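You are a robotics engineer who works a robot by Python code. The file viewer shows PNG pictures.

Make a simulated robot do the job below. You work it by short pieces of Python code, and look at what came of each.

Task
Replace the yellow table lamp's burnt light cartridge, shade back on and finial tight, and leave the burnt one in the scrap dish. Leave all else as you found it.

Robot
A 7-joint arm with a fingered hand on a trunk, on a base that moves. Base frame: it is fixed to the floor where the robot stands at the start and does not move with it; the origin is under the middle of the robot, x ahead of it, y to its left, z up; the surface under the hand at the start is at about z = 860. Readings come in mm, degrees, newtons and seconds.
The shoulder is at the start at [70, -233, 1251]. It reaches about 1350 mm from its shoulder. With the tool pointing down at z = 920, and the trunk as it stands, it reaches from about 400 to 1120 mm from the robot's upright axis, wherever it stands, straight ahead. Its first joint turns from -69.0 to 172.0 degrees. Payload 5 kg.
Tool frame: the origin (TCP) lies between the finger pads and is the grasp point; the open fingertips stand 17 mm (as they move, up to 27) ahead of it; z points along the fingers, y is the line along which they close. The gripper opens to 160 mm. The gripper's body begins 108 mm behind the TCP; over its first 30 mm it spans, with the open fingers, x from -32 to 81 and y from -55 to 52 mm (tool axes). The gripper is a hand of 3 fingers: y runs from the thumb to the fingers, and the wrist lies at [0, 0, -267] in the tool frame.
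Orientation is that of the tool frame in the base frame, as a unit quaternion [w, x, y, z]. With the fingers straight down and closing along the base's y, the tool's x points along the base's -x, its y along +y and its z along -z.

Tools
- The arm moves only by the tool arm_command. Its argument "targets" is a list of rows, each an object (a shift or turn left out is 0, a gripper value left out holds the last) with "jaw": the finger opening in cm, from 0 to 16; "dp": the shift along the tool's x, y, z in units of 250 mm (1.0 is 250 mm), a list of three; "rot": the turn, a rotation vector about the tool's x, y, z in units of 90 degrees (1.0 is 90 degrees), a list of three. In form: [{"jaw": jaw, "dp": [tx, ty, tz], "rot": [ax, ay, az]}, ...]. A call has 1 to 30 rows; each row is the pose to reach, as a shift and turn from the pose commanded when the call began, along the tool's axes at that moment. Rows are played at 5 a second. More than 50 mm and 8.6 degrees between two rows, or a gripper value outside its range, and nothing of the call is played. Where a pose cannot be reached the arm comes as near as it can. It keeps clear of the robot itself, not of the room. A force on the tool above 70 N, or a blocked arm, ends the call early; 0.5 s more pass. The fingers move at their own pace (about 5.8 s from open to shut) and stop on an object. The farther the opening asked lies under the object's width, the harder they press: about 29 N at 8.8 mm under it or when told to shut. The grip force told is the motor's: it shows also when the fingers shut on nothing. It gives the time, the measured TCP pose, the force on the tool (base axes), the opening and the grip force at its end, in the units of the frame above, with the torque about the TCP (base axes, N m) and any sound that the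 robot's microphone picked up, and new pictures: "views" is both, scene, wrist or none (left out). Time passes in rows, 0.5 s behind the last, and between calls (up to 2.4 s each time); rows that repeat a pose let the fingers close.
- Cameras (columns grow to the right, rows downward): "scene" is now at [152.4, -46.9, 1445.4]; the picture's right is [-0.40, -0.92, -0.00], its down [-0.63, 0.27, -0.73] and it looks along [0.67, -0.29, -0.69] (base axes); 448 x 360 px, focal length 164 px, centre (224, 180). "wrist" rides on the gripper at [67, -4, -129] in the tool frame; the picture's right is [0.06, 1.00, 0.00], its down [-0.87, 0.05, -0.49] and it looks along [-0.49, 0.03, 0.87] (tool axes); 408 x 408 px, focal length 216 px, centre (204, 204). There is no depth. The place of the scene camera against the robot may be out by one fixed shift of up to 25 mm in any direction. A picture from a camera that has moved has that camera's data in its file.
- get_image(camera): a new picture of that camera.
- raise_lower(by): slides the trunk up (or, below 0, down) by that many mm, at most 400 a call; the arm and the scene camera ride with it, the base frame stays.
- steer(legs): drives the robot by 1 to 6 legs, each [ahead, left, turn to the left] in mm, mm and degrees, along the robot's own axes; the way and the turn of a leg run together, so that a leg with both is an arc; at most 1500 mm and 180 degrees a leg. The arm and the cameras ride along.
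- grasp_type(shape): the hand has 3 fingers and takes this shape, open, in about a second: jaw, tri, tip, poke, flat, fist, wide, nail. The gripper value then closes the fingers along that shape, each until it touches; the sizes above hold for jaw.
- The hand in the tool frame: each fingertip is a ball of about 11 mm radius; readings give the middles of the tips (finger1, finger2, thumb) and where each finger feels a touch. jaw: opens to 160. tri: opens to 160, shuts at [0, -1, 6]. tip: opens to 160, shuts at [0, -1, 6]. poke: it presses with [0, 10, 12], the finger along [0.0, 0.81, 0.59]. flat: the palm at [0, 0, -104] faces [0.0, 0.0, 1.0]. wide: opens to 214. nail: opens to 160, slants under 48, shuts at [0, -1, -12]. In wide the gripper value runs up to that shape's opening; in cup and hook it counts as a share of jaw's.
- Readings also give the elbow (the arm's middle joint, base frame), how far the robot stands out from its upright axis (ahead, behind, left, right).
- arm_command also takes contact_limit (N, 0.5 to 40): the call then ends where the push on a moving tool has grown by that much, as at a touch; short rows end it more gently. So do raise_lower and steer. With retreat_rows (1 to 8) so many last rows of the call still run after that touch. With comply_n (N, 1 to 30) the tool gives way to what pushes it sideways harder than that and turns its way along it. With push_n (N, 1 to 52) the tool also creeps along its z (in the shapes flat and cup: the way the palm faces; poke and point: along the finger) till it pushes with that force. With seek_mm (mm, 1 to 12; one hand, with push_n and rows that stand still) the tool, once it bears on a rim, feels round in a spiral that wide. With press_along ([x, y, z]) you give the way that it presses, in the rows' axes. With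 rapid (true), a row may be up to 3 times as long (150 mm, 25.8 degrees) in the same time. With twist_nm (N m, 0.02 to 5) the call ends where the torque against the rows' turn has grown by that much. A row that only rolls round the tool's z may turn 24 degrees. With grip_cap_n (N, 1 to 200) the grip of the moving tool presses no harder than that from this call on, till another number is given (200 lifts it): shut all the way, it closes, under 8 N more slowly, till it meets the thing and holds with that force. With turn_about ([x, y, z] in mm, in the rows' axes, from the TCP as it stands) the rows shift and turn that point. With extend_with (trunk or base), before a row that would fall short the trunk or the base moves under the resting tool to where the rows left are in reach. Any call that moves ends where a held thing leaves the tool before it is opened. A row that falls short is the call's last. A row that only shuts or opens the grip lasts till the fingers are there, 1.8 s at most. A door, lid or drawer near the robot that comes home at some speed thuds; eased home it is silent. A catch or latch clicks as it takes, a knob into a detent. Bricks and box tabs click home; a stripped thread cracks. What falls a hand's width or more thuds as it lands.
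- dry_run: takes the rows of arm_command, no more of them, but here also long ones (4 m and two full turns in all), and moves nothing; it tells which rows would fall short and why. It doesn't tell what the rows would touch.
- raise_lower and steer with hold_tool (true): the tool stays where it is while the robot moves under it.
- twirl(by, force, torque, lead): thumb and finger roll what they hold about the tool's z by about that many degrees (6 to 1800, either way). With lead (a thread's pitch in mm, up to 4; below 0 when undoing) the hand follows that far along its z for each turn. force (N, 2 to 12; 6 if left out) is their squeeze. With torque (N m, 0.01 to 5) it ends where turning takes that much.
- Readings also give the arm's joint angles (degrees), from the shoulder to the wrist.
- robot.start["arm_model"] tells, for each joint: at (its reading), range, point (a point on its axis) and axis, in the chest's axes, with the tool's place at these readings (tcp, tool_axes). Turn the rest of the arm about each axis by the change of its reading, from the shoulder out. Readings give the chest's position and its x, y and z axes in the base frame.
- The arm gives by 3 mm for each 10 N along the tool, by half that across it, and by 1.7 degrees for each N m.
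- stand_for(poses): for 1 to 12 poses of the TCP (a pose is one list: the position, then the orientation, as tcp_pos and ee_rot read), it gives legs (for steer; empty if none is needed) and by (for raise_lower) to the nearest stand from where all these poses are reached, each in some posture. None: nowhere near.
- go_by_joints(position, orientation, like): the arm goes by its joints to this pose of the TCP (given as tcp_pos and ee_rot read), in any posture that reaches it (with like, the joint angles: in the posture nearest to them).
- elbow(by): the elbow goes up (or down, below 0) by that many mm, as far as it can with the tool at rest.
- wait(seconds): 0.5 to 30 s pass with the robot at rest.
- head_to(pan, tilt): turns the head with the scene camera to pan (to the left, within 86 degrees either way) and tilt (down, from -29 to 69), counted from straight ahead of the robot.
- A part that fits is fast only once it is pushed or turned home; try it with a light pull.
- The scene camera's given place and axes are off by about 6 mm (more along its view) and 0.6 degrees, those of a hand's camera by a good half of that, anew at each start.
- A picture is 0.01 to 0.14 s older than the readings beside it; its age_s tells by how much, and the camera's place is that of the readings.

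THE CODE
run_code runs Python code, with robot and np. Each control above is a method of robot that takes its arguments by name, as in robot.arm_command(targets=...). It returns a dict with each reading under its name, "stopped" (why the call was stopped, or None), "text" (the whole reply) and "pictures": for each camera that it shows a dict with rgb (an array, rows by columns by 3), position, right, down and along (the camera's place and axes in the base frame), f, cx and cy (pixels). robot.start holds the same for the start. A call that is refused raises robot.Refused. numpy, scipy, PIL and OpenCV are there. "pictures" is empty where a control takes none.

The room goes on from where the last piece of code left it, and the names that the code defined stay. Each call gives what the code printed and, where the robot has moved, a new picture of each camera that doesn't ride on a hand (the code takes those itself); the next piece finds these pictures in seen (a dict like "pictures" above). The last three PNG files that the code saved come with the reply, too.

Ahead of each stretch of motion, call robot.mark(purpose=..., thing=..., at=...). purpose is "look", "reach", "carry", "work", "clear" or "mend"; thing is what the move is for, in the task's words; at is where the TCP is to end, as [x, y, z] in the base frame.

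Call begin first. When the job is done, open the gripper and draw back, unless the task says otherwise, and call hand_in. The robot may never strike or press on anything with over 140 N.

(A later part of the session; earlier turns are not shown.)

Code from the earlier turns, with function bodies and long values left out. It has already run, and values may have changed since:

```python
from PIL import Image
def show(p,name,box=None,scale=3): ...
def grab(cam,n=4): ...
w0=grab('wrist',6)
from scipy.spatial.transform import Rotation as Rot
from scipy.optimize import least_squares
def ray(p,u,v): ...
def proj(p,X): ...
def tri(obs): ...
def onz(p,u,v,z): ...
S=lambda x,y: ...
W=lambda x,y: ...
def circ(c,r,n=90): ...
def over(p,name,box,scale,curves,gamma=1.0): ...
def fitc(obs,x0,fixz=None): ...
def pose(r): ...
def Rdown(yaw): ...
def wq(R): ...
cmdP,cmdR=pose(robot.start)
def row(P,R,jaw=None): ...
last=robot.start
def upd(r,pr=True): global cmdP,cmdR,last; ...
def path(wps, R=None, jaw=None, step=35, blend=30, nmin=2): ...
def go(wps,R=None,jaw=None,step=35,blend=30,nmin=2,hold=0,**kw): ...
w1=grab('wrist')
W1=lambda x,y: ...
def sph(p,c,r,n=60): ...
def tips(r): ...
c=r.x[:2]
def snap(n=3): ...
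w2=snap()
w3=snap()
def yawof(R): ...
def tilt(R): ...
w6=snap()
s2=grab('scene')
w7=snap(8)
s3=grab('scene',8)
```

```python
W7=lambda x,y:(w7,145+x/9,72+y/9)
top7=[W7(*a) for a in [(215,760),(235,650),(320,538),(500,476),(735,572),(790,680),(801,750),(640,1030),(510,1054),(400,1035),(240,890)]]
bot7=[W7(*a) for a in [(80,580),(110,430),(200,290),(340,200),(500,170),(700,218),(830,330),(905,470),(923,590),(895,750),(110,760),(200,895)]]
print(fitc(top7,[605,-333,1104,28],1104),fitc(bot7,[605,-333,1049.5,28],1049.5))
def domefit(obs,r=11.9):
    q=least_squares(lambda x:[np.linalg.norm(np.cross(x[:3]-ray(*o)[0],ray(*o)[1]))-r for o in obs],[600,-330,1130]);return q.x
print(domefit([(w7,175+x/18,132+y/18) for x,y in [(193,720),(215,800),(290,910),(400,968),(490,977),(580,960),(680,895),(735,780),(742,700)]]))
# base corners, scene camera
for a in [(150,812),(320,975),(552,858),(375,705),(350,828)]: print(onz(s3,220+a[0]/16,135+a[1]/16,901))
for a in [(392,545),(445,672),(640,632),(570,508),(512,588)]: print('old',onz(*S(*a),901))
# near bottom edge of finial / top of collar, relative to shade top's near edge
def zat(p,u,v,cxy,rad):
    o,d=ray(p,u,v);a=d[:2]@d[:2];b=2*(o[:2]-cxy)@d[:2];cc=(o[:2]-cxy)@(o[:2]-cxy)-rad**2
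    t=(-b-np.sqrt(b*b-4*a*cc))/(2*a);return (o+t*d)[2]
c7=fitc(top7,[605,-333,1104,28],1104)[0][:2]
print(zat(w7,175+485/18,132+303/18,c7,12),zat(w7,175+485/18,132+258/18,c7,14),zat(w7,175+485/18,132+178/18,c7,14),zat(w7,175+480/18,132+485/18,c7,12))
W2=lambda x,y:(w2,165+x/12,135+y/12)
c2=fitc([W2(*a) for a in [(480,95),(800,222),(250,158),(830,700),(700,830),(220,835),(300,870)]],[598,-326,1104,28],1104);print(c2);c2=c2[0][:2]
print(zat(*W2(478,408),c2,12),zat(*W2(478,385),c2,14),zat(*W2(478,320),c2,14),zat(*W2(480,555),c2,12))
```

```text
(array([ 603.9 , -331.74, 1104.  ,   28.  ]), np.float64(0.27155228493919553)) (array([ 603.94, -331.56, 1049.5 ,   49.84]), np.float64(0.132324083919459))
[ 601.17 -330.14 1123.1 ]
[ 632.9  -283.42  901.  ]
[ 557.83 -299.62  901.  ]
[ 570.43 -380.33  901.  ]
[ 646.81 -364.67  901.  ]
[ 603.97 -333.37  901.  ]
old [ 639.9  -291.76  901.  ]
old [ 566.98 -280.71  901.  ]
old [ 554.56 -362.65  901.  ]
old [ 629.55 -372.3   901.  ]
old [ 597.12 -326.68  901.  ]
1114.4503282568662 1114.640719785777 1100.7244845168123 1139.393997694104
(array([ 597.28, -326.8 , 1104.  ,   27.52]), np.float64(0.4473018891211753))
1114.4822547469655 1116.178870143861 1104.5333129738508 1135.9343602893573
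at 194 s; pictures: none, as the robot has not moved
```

```python
am=robot.start['arm_model']
def fk(q):
    P=np.array(am['tcp']);A=np.array(am['tool_axes']).T;el=np.array(am['point'][3])
    for i in range(6,-1,-1):
        ax=np.array(am['axis'][i]);R=Rot.from_rotvec(ax/np.linalg.norm(ax)*np.radians(q[i]-am['at'][i])).as_matrix();p=np.array(am['point'][i])
        P=R@(P-p)+p;A=R@A
        if i<3: el=R@(el-p)+p
    return P,A,el
rng=np.array(am['range'])
def ik(P,R,dz,q0):
    Pc=np.array(P)-np.array([4,-6,1250+dz]);M=R.as_matrix()
    def res(q):
        p,A,_=fk(q);m=(q-rng.mean(1))/(np.ptp(rng,axis=1)/2)
        return np.r_[p-Pc,300*(A-M).ravel(),1.0*m**4]
    return least_squares(res,q0).x
q0=np.array([145.9,49.5,-131.5,124.8,-75.1,29.9,66.4])
print(fk(q0))
for dz in (0,100,200,280):
    print(dz)
    for P in [(604,-332,1135),(604,-332,1200),(575,-495,1100),(575,-495,890),(590,-175,890),(720,-230,890)]:
        q=ik(P,Rdown(0),dz,q0);print('  ',P,q.round(),'margin',np.min(np.minimum(q-rng[:,0],rng[:,1]-q)).round(),(fk(q)[2]+[4,-6,1250+dz]).round())
```

```text
(array([ 589.53, -317.05, -115.12]), array([[-1.  ,  0.  ,  0.  ],
       [ 0.  ,  1.  , -0.01],
       [-0.  , -0.01, -1.  ]]), array([ 300.83, -636.67,  309.7 ]))
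0
   (604, -332, 1135) [ 146.   50. -132.  123.  -76.   30.   64.] margin 8.0 [ 306. -644. 1556.]
   (604, -332, 1200) [ 152.   47. -134.  120.  -77.   37.   61.] margin 7.0 [ 280. -626. 1597.]
   (575, -495, 1100) [ 153.   64. -143.  120.  -84.   24.   45.] margin -0.0 [ 214. -731. 1476.]
   (575, -495, 890) [ 121.   72. -128.  121.  -78.    4.   46.] margin 6.0 [ 252. -760. 1336.]
   (590, -175, 890) [ 113.   38. -121.  128.  -66.    5.   85.] margin 16.0 [ 499. -557. 1418.]
   (720, -230, 890) [ 112.   39. -122.  110.  -67.   10.   68.] margin 17.0 [ 500. -563. 1406.]
100
   (604, -332, 1135) [ 134.   53. -129.  126.  -74.   20.   67.] margin 10.0 [ 345. -663. 1591.]
   (604, -332, 1200) [ 142.   51. -131.  124.  -75.   26.   65.] margin 9.0 [ 320. -652. 1634.]
   (575, -495, 1100) [ 140.   69. -137.  122.  -82.   14.   47.] margin 2.0 [ 234. -751. 1505.]
   (575, -495, 890) [ 102.   73. -118.  118.  -73.   -5.   44.] margin 11.0 [ 268. -761. 1377.]
   (590, -175, 890) [ 101.   38. -120.  124.  -66.   -5.   83.] margin 18.0 [ 525. -556. 1428.]
   (720, -230, 890) [ 101.   39. -120.  107.  -66.    2.   66.] margin 18.0 [ 520. -565. 1423.]
200
   (604, -332, 1135) [ 122.   54. -126.  126.  -72.    9.   67.] margin 12.0 [ 379. -674. 1620.]
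   (604, -332, 1200) [ 130.   53. -128.  126.  -73.   16.   67.] margin 11.0 [ 357. -668. 1667.]
   (575, -495, 1100) [ 122.   72. -129.  121.  -79.    4.   46.] margin 5.0 [ 251. -760. 1542.]
   (575, -495, 890) [  83.   71. -109.  113.  -67.  -11.   40.] margin 17.0 [ 282. -755. 1417.]
   (590, -175, 890) [  89.   38. -118.  118.  -65.  -13.   77.] margin 19.0 [ 531. -555. 1432.]
   (720, -230, 890) [  90.   39. -116.  102.  -65.   -5.   62.] margin 19.0 [ 527. -561. 1436.]
280
   (604, -332, 1135) [ 111.   55. -123.  124.  -70.    1.   66.] margin 14.0 [ 400. -678. 1639.]
   (604, -332, 1200) [ 120.   55. -126.  126.  -71.    8.   67.] margin 13.0 [ 383. -675. 1689.]
   (575, -495, 1100) [ 107.   73. -121.  119.  -75.   -2.   45.] margin 9.0 [ 263. -762. 1574.]
   (575, -495, 890) [  70.   69. -101.  107.  -63.  -15.   35.] margin 21.0 [ 290. -745. 1445.]
   (590, -175, 890) [  80.   38. -115.  112.  -64.  -19.   72.] margin 20.0 [ 523. -554. 1436.]
   (720, -230, 890) [  81.   38. -112.   96.  -63.  -10.   57.] margin 21.0 [ 524. -554. 1445.]
at 194 s; pictures: none, as the robot has not moved
```

```python
def brief(r):
    P,R=pose(r)
    print('t',r['clock'],'P',P,'yaw %.1f'%yawof(R),'tilt',tilt(R),'gap',r['finger_gap'],'grip',r['grasp_force'],'F',r['wrist_force'],'meanF',r.get('mean force'),'T',r['wrist_torque'],'\n tips',r['fingertips'],'touch',r.get('touch'),'q',r['joint angles'],'stopped',r['stopped'])
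    known={'clock','tcp_pos','ee_rot','wrist_force','mean force','wrist_torque','finger_gap','grasp_force','shape','fingertips','touch','joint angles','elbow','trunk travel left (down, up)','robot x, y, heading','stands out','chest position','chest axes','head pan, tilt','stopped',"joints allow a turn about the tool's z of"}
    for l in r['text'].split('\n'):
        if l.split(':')[0] not in known: print('  >>',l)
def play(rows,**kw):
    global cmdR,cmdP,last
    r=robot.arm_command(targets=rows,**kw)
    Rt=cmdR*Rot.from_rotvec(np.array(rows[-1].get('rot',[0,0,0]))*90,degrees=True)
    last=r;cmdP,Rm=pose(r)
    cmdR=Rt if np.degrees((Rt.inv()*Rm).magnitude())<1.0 else Rm
    brief(r);return r
def go(wps,R=None,jaw=None,step=35,blend=30,nmin=2,hold=0,**kw):
    rows=path(wps,R,jaw,step,blend,nmin);rows+=[rows[-1]]*hold
    assert len(rows)<=30
    return play(rows,**kw)
robot.mark(purpose='mend',thing='finial',at=[604,-332,1135])
A=np.array([603.9,-331.7]);rows=[]
P0=cmdP.copy()
for f in (0.2,0.6,1.0):
    rows.append(row(P0+f*(np.r_[A,1152]-P0),Rdown(156-14*f),4.0))
n=19
for i in range(1,n+1):
    rows.append(row(np.r_[A,1152-17*i/n],Rdown(142-142*i/n),4.0 if i<n-3 else 3.2))
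play(rows)
w8=snap()
over(w8,'a.png',(140,90,270,230),7,[circ([*A,1104],28,40),circ([*A,1049.5],50,40),circ([*A,1114.5],12,40),circ([*A,1121.5],12,40)],0.8)
```

```text
t 198.6 P [ 603.5 -330.1 1134.8] yaw -0.1 tilt [-0.23  0.  ] gap 31.8 grip 0.1 F [0.1, -0.7, 0.1] meanF None T [-0.01, 0.01, 0.01] 
 tips [[15.0, 26.1, 5.8], [-16.2, 25.5, 6.2], [0.2, -27.6, 4.9]] touch None q [145.4, 49.7, -130.2, 123.6, -77.0, 30.3, 65.1] stopped None
at 199 s; pictures: scene, a.png
```

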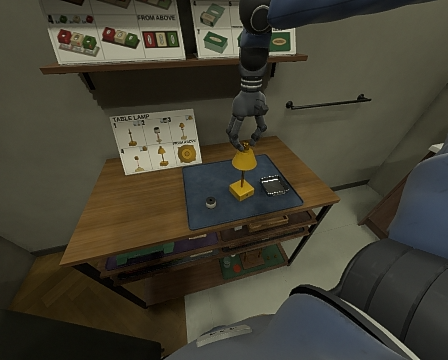

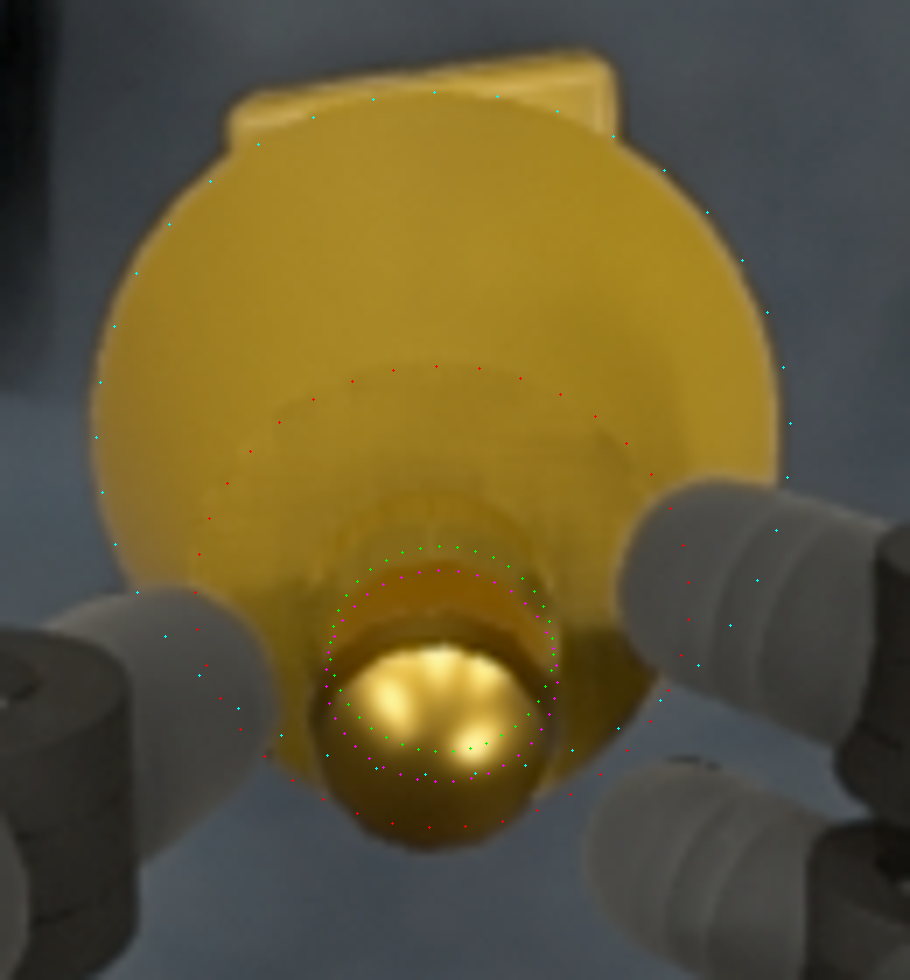

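```python
robot.mark(purpose='work',thing='finial',at=[604,-332,1140])
P=cmdP+[0.2,-2.2,0]
play([row(P,cmdR,2.6),row(P,cmdR,2.6),row(P,cmdR,0),row(P,cmdR,0),row(P,cmdR,0)],grip_cap_n=10)
w9=snap()
P=cmdP.copy()
play([row(P+[0,0,1.5],cmdR),row(P+[0,0,3],cmdR),row(P+[0,0,3],cmdR),row(P+[0,0,3],cmdR)])
w10=snap()
def side(ps,name,box,scale,gamma=0.8):
    ims=[over(p,name,box,scale,[],gamma) for p in ps]
    o=Image.new('RGB',(sum(i.width for i in ims),ims[0].height));x=0
    for i in ims:o.paste(i,(x,0));x+=i.width
    o.save(name)
side([w9,w10],'a.png',(145,85,265,235),6)
```

```text
t 200.8 P [ 603.1 -331.8 1136.1] yaw -0.0 tilt [-0.11  0.  ] gap 14.2 grip 6.3 F [-0.3, 0.2, 0.0] meanF [-0.01, 0.14, 0.05] T [-0.01, 0.0, -0.04] 
 tips [[15.3, 15.3, 5.4], [-14.5, 15.6, 5.7], [-0.8, -20.3, 5.1]] touch [[8.9, 10.0, 3.2], [-9.4, 9.3, 4.0], [-0.8, -10.9, 4.2]] q [145.5, 49.9, -130.2, 123.5, -77.2, 30.3, 64.6] stopped None
t 201.7 P [ 604.4 -333.  1138.4] yaw 0.1 tilt [-0.11 -0.  ] gap 14.1 grip 7.8 F [0.5, -0.8, -1.1] meanF [-0.1, 0.38, -0.49] T [-0.01, -0.05, 0.01] 
 tips [[15.3, 15.3, 5.4], [-15.1, 14.4, 6.0], [-0.4, -19.0, 3.2]] touch [[9.7, 9.8, 4.0], [-9.3, 10.7, 4.9], [-1.0, -10.9, 3.4]] q [145.6, 49.9, -130.1, 123.3, -77.4, 30.6, 64.4] stopped None
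at 202 s; pictures: scene, a.png
```

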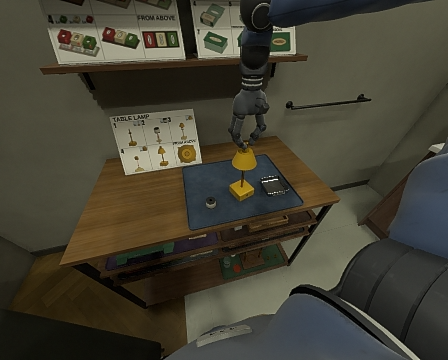

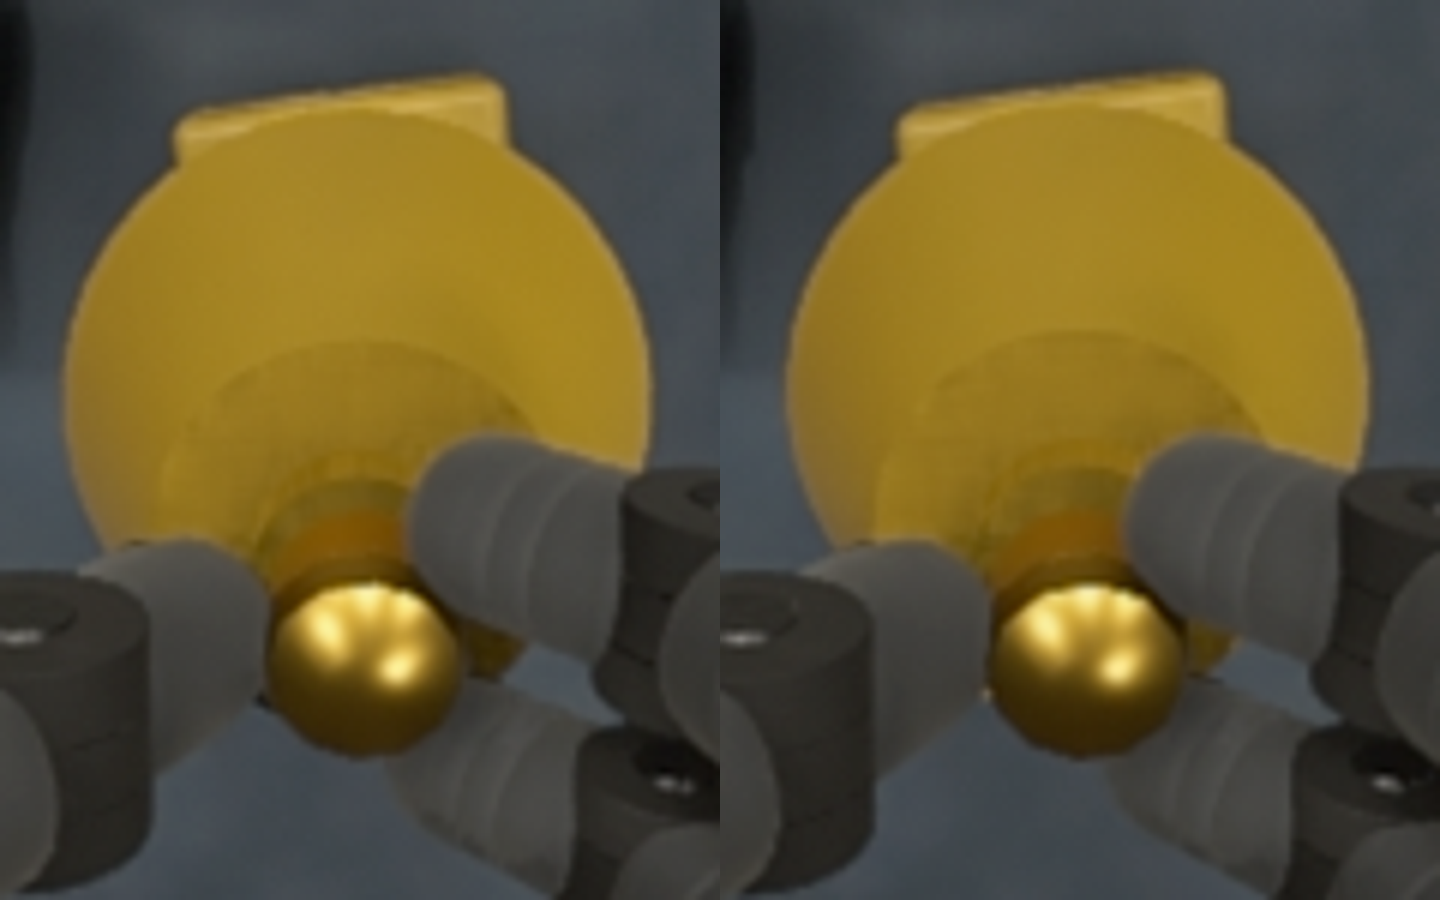

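```python
robot.mark(purpose='carry',thing='finial',at=[680,-165,880])
P=cmdP.copy()
go([(P[0],P[1],1178),(680,-165,1170),(680,-165,900)],Rdown(0),step=38,blend=45)
w11=snap()
over(w11,'a.png',(0,0,408,408),2.5,[],0.7)
```

```text
t 205.5 P [ 679.2 -166.8  901. ] yaw 0.1 tilt [-0.23 -0.  ] gap 14.1 grip 9.3 F [-0.1, 0.5, -1.0] meanF None T [0.05, 0.03, 0.0] 
 tips [[15.8, 14.5, 6.3], [-15.1, 14.4, 6.0], [0.6, -19.7, 4.8]] touch [[9.2, 9.9, 4.5], [-9.0, 9.7, 4.8], [-0.5, -11.3, 3.5]] q [116.6, 33.2, -125.2, 116.9, -62.9, 11.1, 79.4] stopped None
at 206 s; pictures: scene, a.png
```

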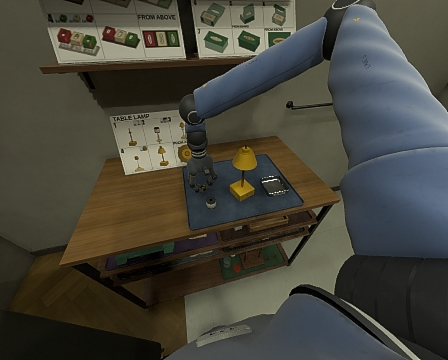

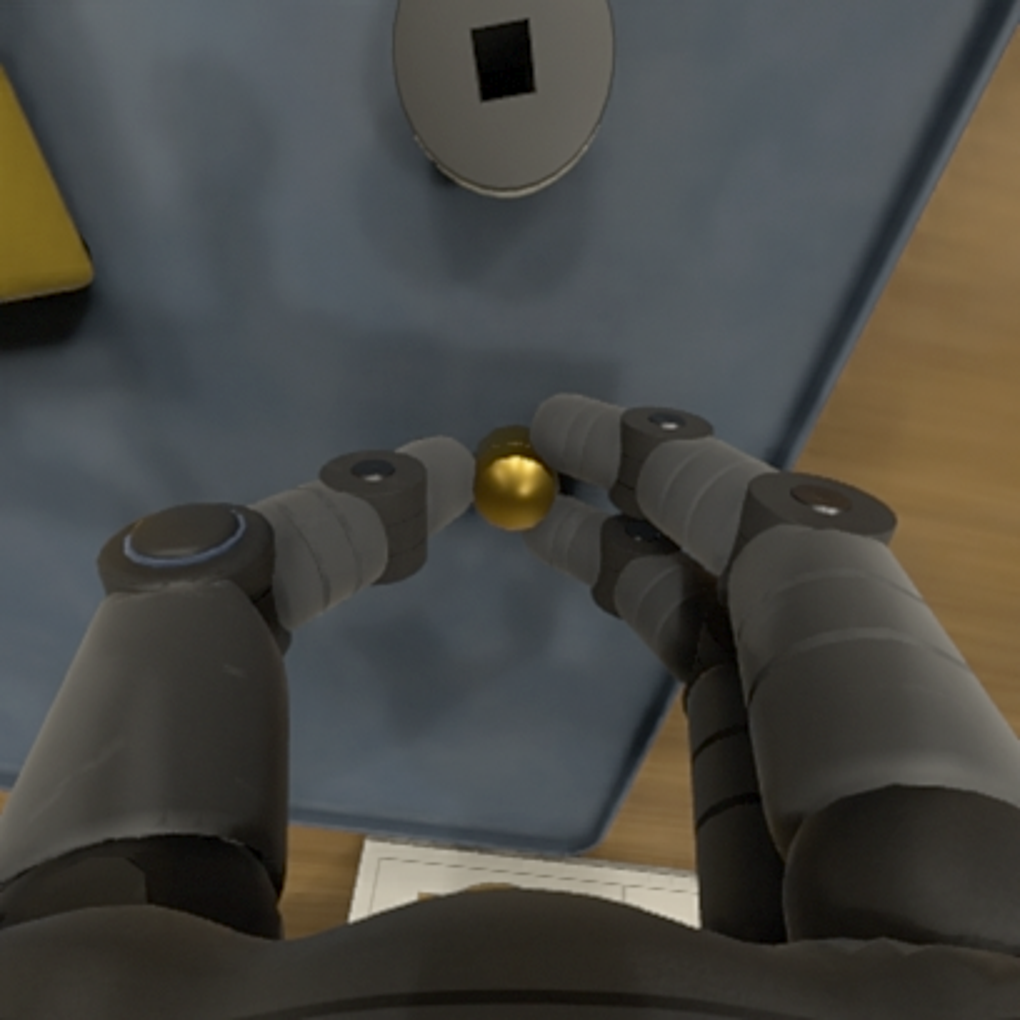

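```python
P=cmdP.copy()
play([row(P-[0,0,d],cmdR) for d in (4,8,11,13,15,17,19,21,23,25,27)],contact_limit=2.5)
w12=snap()
side([w11,w12],'a.png',(165,140,250,240),8)
over(w11,'b.png',(150,0,255,90),10,[],0.8)
```

```text
t 207.7 P [ 679.7 -165.5  882.6] yaw -0.0 tilt [-0.11  0.  ] gap 12.4 grip 10.0 F [1.0, -0.8, 1.0] meanF None T [-0.03, -0.04, -0.01] 
 tips [[15.8, 14.5, 6.3], [-14.9, 15.3, 6.5], [0.6, -19.7, 4.8]] touch [[9.1, 10.5, 3.7], [-10.1, 9.4, 7.2], [-1.6, -11.0, 5.2]] q [115.3, 32.8, -126.0, 116.5, -61.9, 9.6, 79.3] stopped stopped in row 8: the force on the tool changed by as much as was asked; the commanded pose now lies on the row's line, as far along as the tool got
  >> stopped in row 8: the force on the tool changed by as much as was asked; the commanded pose now lies on the row's line, as far along as the tool got
at 208 s; pictures: scene, a.png, b.png
```

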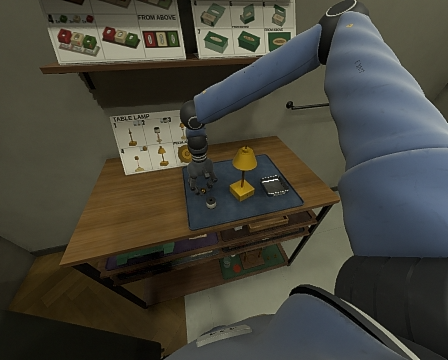

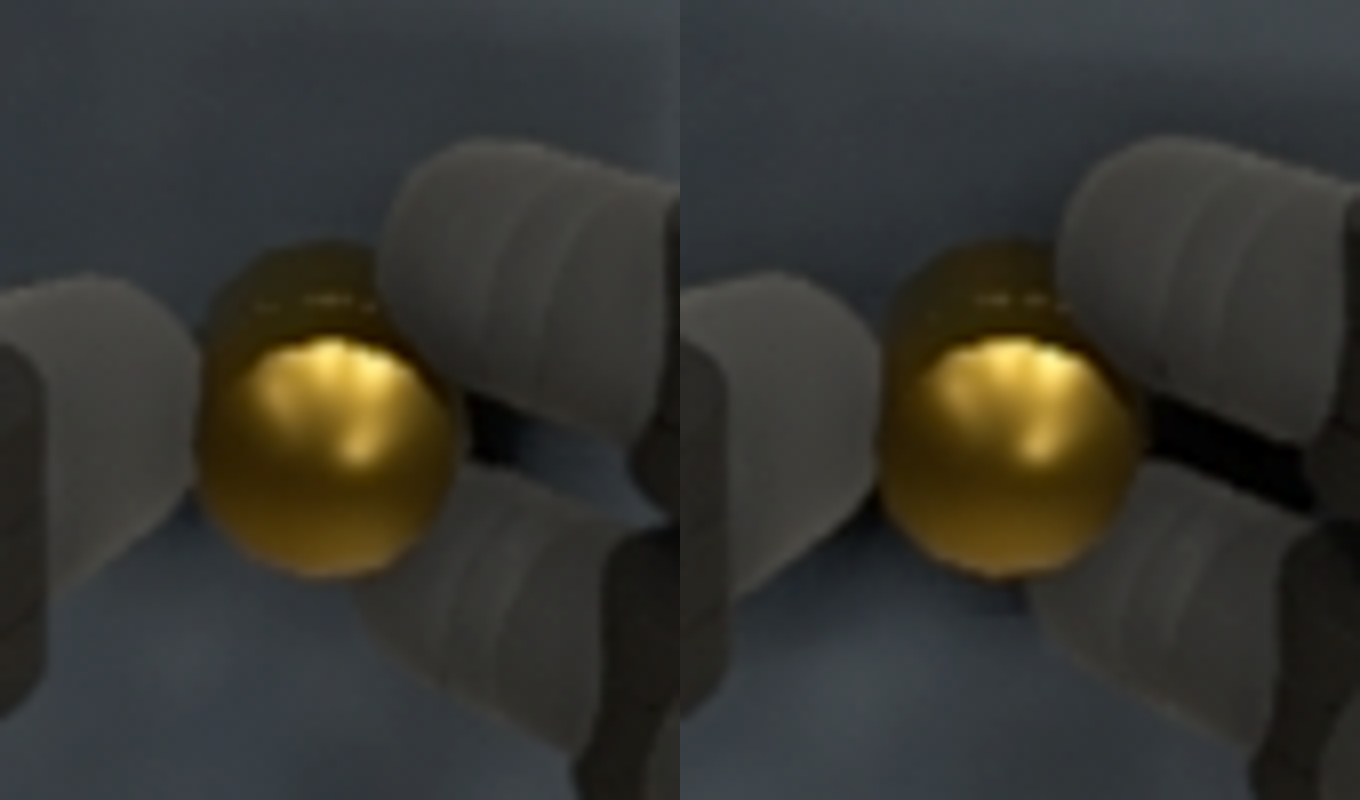

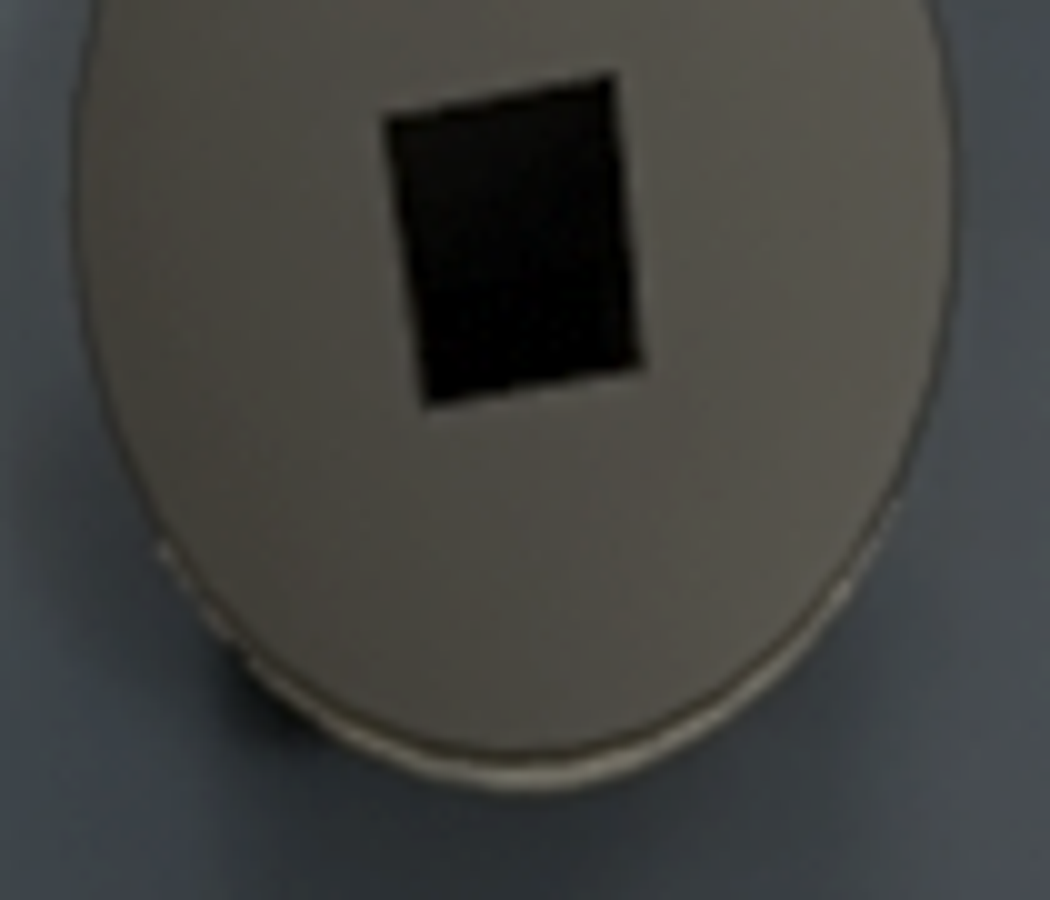

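```python
finP=cmdP.copy()
robot.mark(purpose='clear',thing='finial',at=[680,-165,920])
P=cmdP.copy()
play([row(P,cmdR,2.0),row(P+[0,0,0.5],cmdR,2.8),row(P+[0,0,5],cmdR,3.5),row(P+[0,0,18],cmdR,4.2),row(P+[0,0,36],cmdR,4.8)])
w13=snap()
over(w13,'b.png',(140,100,270,240),6,[],0.7)
robot.mark(purpose='reach',thing='shade',at=[604,-332,1098])
go([(680,-165,1175),(604,-332,1175),(604,-332,1140)],Rdown(0),jaw=8.4,step=40,blend=50)
w14=snap()
over(w14,'a.png',(140,80,270,220),7,[circ([*A,1104],28,40),circ([*A,1049.5],50,40)],0.9)
```

```text
t 210.1 P [ 681.4 -165.   919. ] yaw 0.1 tilt [-0.11 -0.  ] gap 47.4 grip 0.1 F [0.3, 1.1, -0.6] meanF None T [0.02, 0.01, 0.02] 
 tips [[14.9, 35.3, 7.2], [-14.9, 33.9, 5.8], [-0.4, -36.3, 4.7]] touch None q [117.7, 33.4, -124.3, 116.8, -63.9, 12.4, 79.2] stopped None
t 213.6 P [ 602.1 -335.2 1138.7] yaw -0.0 tilt [-0.11  0.  ] gap 83.5 grip 0.1 F [0.7, 0.7, 0.0] meanF None T [0.04, 0.0, -0.03] 
 tips [[15.3, 52.1, 6.8], [-14.9, 52.7, 6.8], [-0.5, -54.2, 5.5]] touch None q [145.8, 50.1, -130.1, 123.4, -77.5, 30.6, 64.3] stopped None
at 214 s; pictures: scene, b.png, a.png
```

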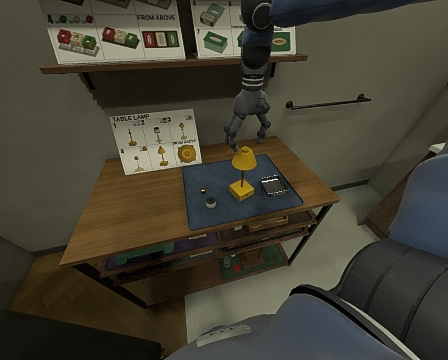

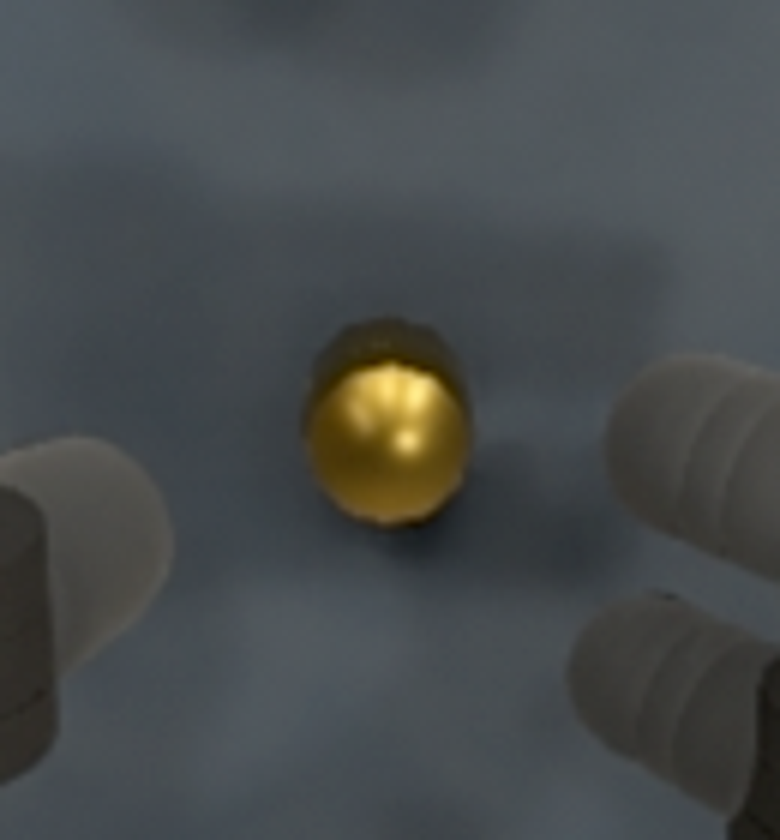

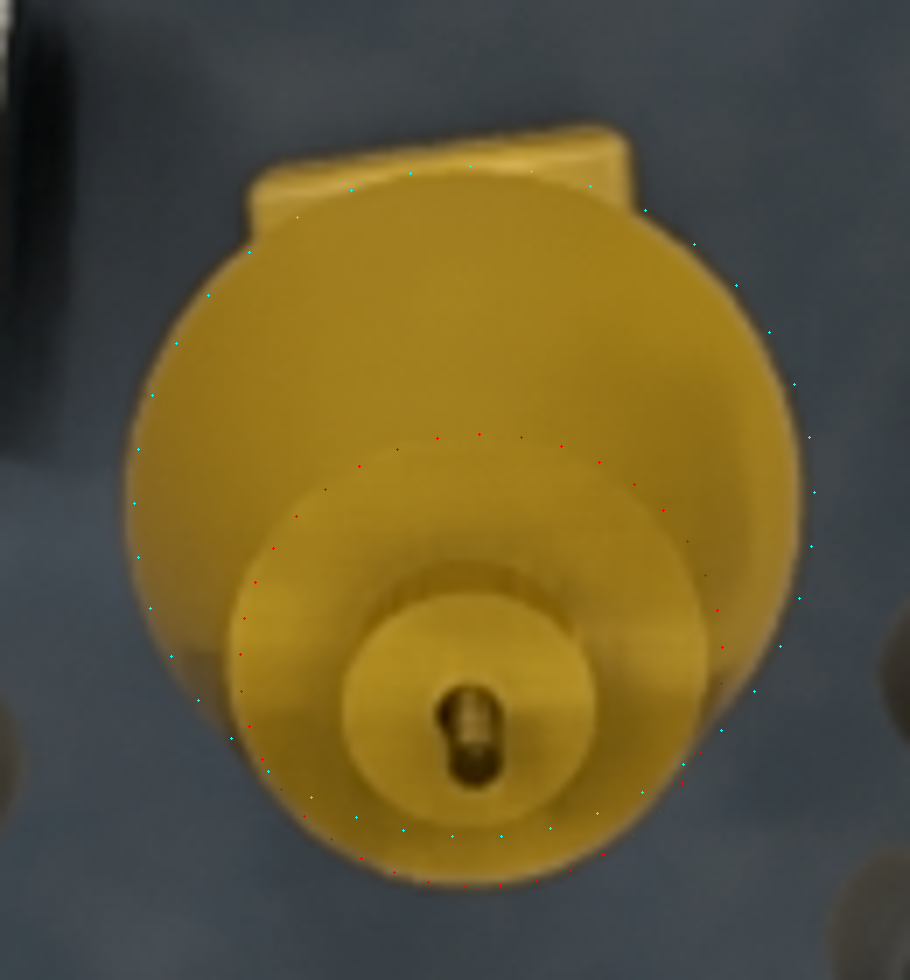

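```python
from scipy.ndimage import map_coordinates,gaussian_filter
def edgepts(p,c,z,r,angs,half=3.5,minG=2.0):
    img=np.stack([gaussian_filter(p['rgb'][...,k].astype(float),0.6) for k in range(3)],-1)
    out=[]
    for a in np.radians(angs):
        e=np.array([np.cos(a),np.sin(a),0]);t=np.array([-e[1],e[0],0]);X=np.r_[c,z]+r*e
        u=proj(p,X)[0];tt=proj(p,X+t*0.1)[0]-u;tt/=np.linalg.norm(tt);n=np.array([-tt[1],tt[0]])
        s=np.arange(-half,half+.01,0.1)
        prof=np.mean([np.stack([map_coordinates(img[...,k],[u[1]+s*n[1]+o*tt[1]-.5,u[0]+s*n[0]+o*tt[0]-.5],order=1,mode='nearest') for k in range(3)],-1) for o in (-.7,0,.7)],0)
        g=np.linalg.norm(np.gradient(gaussian_filter(prof,(5,0),mode='nearest'),axis=0),axis=1)*10
        i=np.argmax(g)
        if 3<i<len(s)-4 and g[i]>minG: out.append(u+s[i]*n)
    return out
def autoc(p,c,z,r,angs=None,free='r',half=3.5,minG=2.0):
    angs=np.arange(0,360,5) if angs is None else angs
    c=np.array(c,float)
    for it in range(3):
        E=edgepts(p,c,z,r,angs,half if it==0 else min(half,2.2),minG)
        def res(x):
            zz,rr=(z,x[2]) if free=='r' else ((x[2],r) if free=='z' else (z,r))
            return [np.linalg.norm(onz(p,*e,zz)[:2]-x[:2])-rr for e in E]
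        q=least_squares(res,[*c,r if free=='r' else z],loss='cauchy',f_scale=0.15)
        c=q.x[:2]
        if free=='r': r=q.x[2]
        elif free=='z': z=q.x[2]
    return np.r_[c,z,r],len(E),round(float(np.median(np.abs(q.fun))),3)
def rel(p,X):
    P,R=pose(p['r']);return R.inv().apply(np.array(X[:3])-P)
for nm,p,c0 in [('w0',w0,c),('w1',w1,c),('w2',w2,c),('w3',w3,c),('w7',w7,A),('w8',w8,A),('w9',w9,A),('w14',w14,A+[0,-1.5])]:
    d=np.array(p['position'][:2])-c0;a0=np.degrees(np.arctan2(d[1],d[0]))
    print(nm,autoc(p,c0,1049.5,50,a0+np.arange(-80,81,4)),autoc(p,c0,1104,28))
print(autoc(w14,A+[0,-1.5],1113,14))
print('stud top',[onz(w14,140+475/7,80+762/7,z) for z in (1120,1122,1124)])
over(w14,'a.png',(192,170,222,200),30,[],0.7)
```

```text
w0 (array([ 598.07, -326.02, 1049.5 ,   49.77]), 41, 0.124) (array([ 598.34, -325.87, 1104.  ,   27.89]), 72, 0.116)
w1 (array([ 598.03, -325.74, 1049.5 ,   49.8 ]), 41, 0.075) (array([ 598.16, -325.66, 1104.  ,   27.87]), 64, 0.102)
w2 (array([ 597.52, -326.24, 1049.5 ,   49.54]), 41, 0.091) (array([ 597.16, -326.16, 1104.  ,   27.4 ]), 60, 0.207)
w3 (array([ 598.71, -324.78, 1049.5 ,   49.75]), 41, 0.095) (array([ 599.07, -325.13, 1104.  ,   27.73]), 58, 0.163)
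w7 (array([ 604.25, -331.87, 1049.5 ,   49.59]), 41, 0.08) (array([ 604.27, -331.92, 1104.  ,   27.66]), 67, 0.106)
w8 (array([ 603.21, -333.02, 1049.5 ,   49.59]), 41, 0.086) (array([ 602.87, -332.89, 1104.  ,   27.42]), 53, 0.193)
w9 (array([ 603.69, -332.12, 1049.5 ,   49.55]), 41, 0.091) (array([ 604.33, -331.88, 1104.  ,   28.18]), 56, 0.406)
w14 (array([ 603.85, -333.41, 1049.5 ,   49.69]), 41, 0.085) (array([ 603.95, -333.26, 1104.  ,   27.84]), 68, 0.076)
(array([ 604.65, -333.17, 1113.  ,   14.09]), 72, 0.039)
stud top [array([ 607.15, -332.41, 1120.  ]), array([ 606.21, -332.51, 1122.  ]), array([ 605.28, -332.6 , 1124.  ])]
at 214 s; pictures: a.png
```

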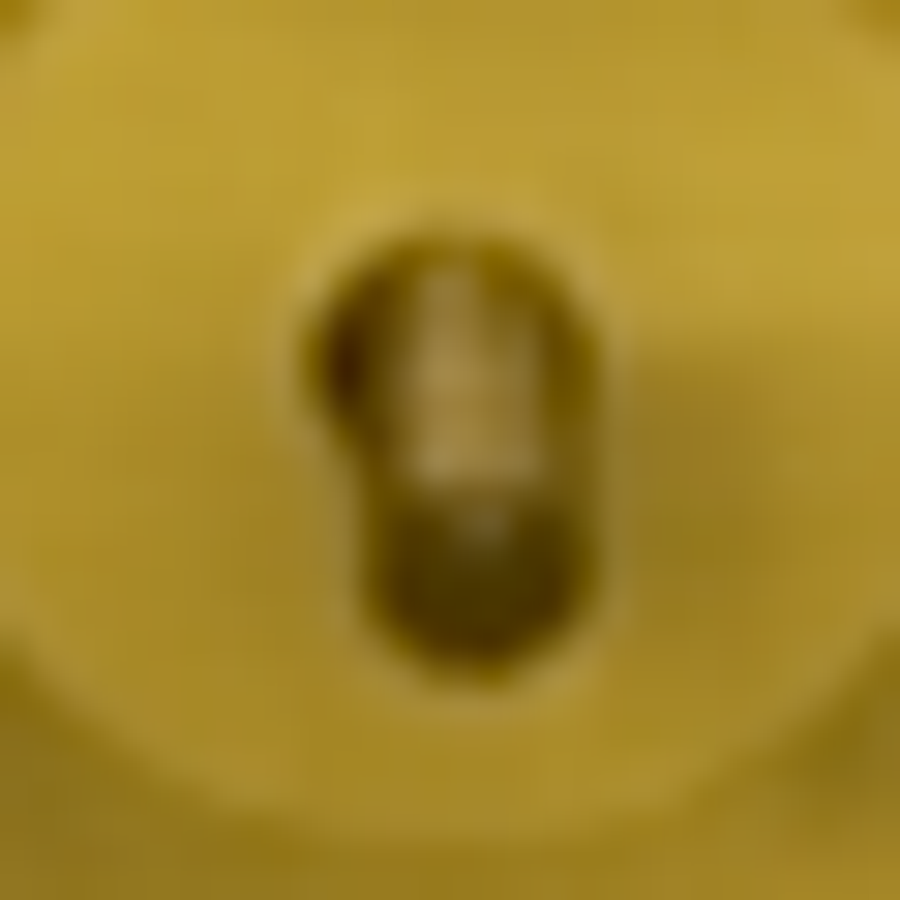

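```python
G=np.array([603.9,-333.8,1097.5])
rows=path([G],Rdown(0),jaw=7.8,step=14)
rows+=[row(G,Rdown(0),7.4),row(G,Rdown(0),0),row(G,Rdown(0),0),row(G,Rdown(0),0)]
play(rows,grip_cap_n=10)
w15=snap()
print(autoc(w15,A,1113,14,half=5),autoc(w15,A,1104,28,half=5))
over(w15,'a.png',(100,70,310,300),5,[],0.9)
```

```text
t 216.4 P [ 602.8 -330.8 1097.6] yaw -0.0 tilt [-0.11  0.  ] gap 57.2 grip 9.9 F [0.3, -1.6, 0.3] meanF [0.23, -0.37, 0.26] T [0.04, 0.02, 0.01] 
 tips [[15.5, 39.1, 5.4], [-15.1, 39.7, 6.2], [0.1, -40.4, 4.6]] touch [[12.0, 32.1, 8.7], [-10.2, 31.5, 8.6], [0.2, -32.3, 8.2]] q [142.6, 50.4, -131.1, 124.9, -74.8, 26.7, 66.2] stopped None
(array([ 603.69, -331.33, 1113.  ,   14.12]), 72, 0.061) (array([ 602.6 , -331.5 , 1104.  ,   27.77]), 69, 0.088)
at 216 s; pictures: scene, a.png
```

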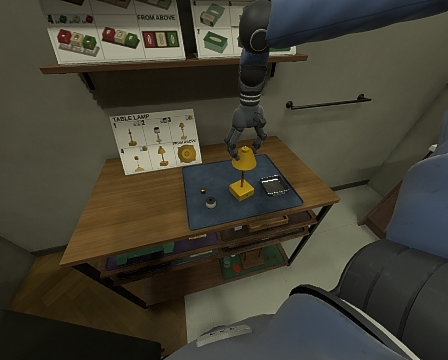

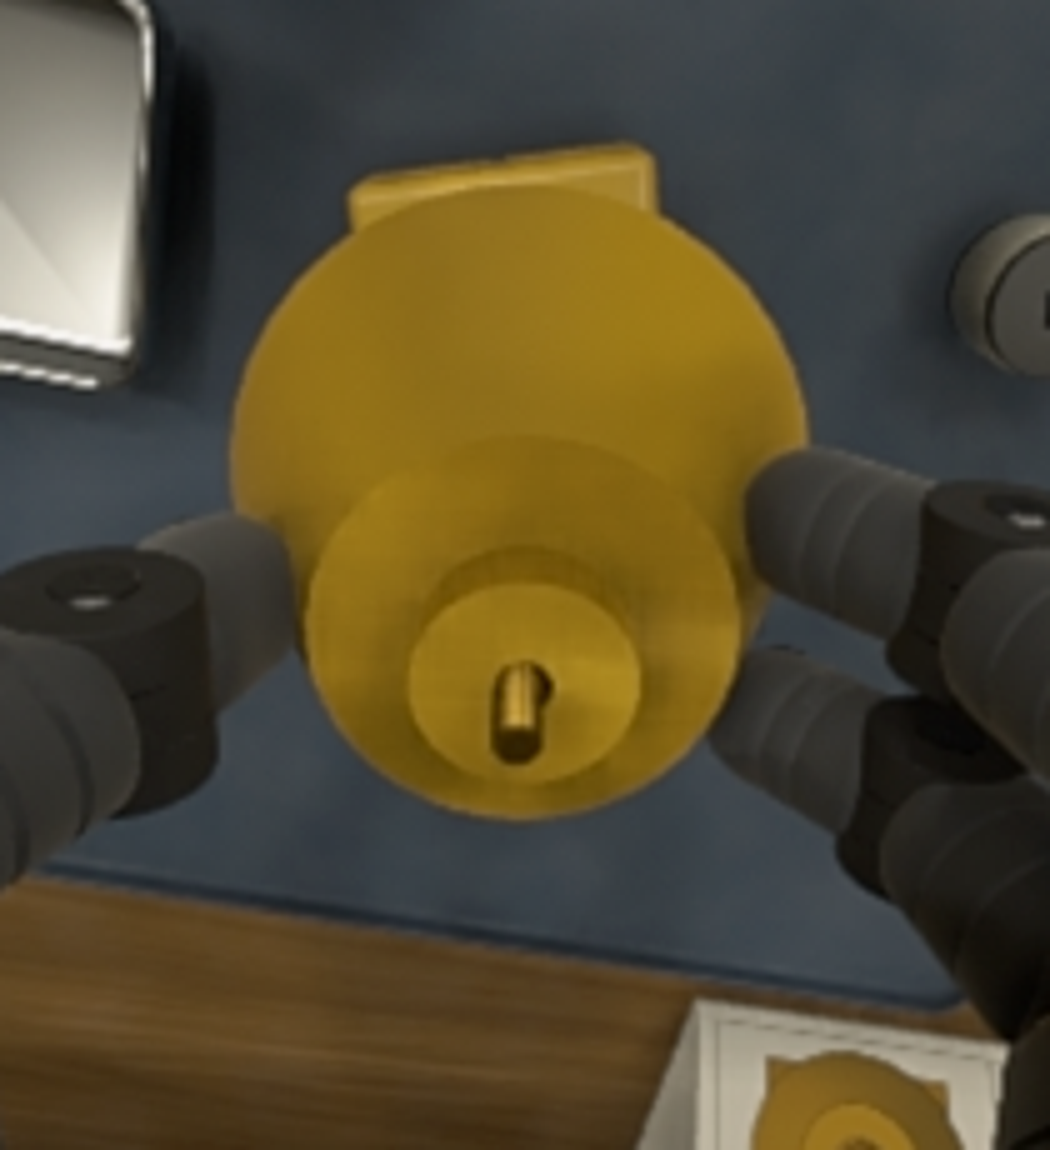

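```python
robot.mark(purpose='carry',thing='shade',at=[795,-215,914])
P=cmdP.copy()
r_=play([row(P+[0,-0.4,d],cmdR) for d in (2,6,11,16,21,26)],contact_limit=4)
w16=snap()
over(w16,'a.png',(100,70,310,300),5,[],0.9)
```

```text
t 218.0 P [ 603.4 -331.1 1124.2] yaw 0.1 tilt [-0.11 -0.  ] gap 35.9 grip 0.1 F [0.1, -0.4, 1.1] meanF None T [-0.01, 0.0, 0.01] 
 tips [[14.1, 26.7, 5.8], [-15.4, 28.7, 6.1], [0.3, -27.0, 4.3]] touch None q [144.3, 50.2, -129.9, 124.0, -76.7, 29.1, 65.3] stopped stopped in row 6: the held thing left the tool; the commanded pose is now the measured one
  >> stopped in row 6: the held thing left the tool; the commanded pose is now the measured one
at 219 s; pictures: scene, a.png
```

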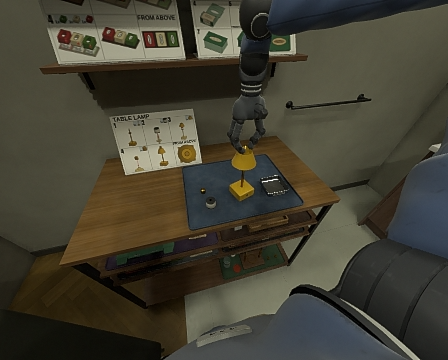

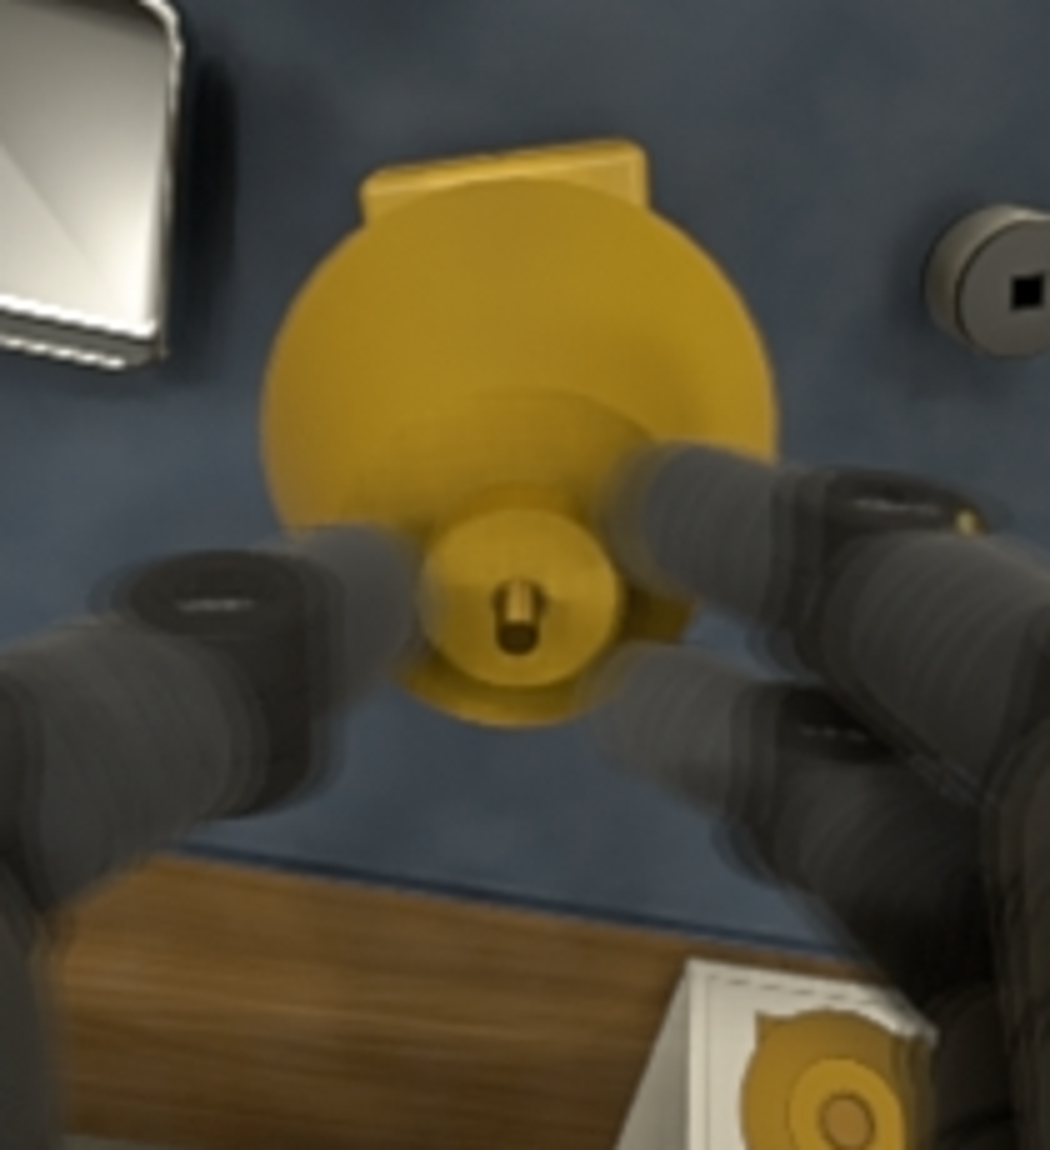

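```python
w16=snap()
rr=robot.get_image(camera='wrist');print(rr['text'])
over(w16,'a.png',(130,130,290,260),7,[],0.6)
s4=grab('scene',6);over(s4,'c.png',(220,120,275,205),13,[],0.7)
```

```text
taken
at 219 s; pictures: a.png, c.png
```

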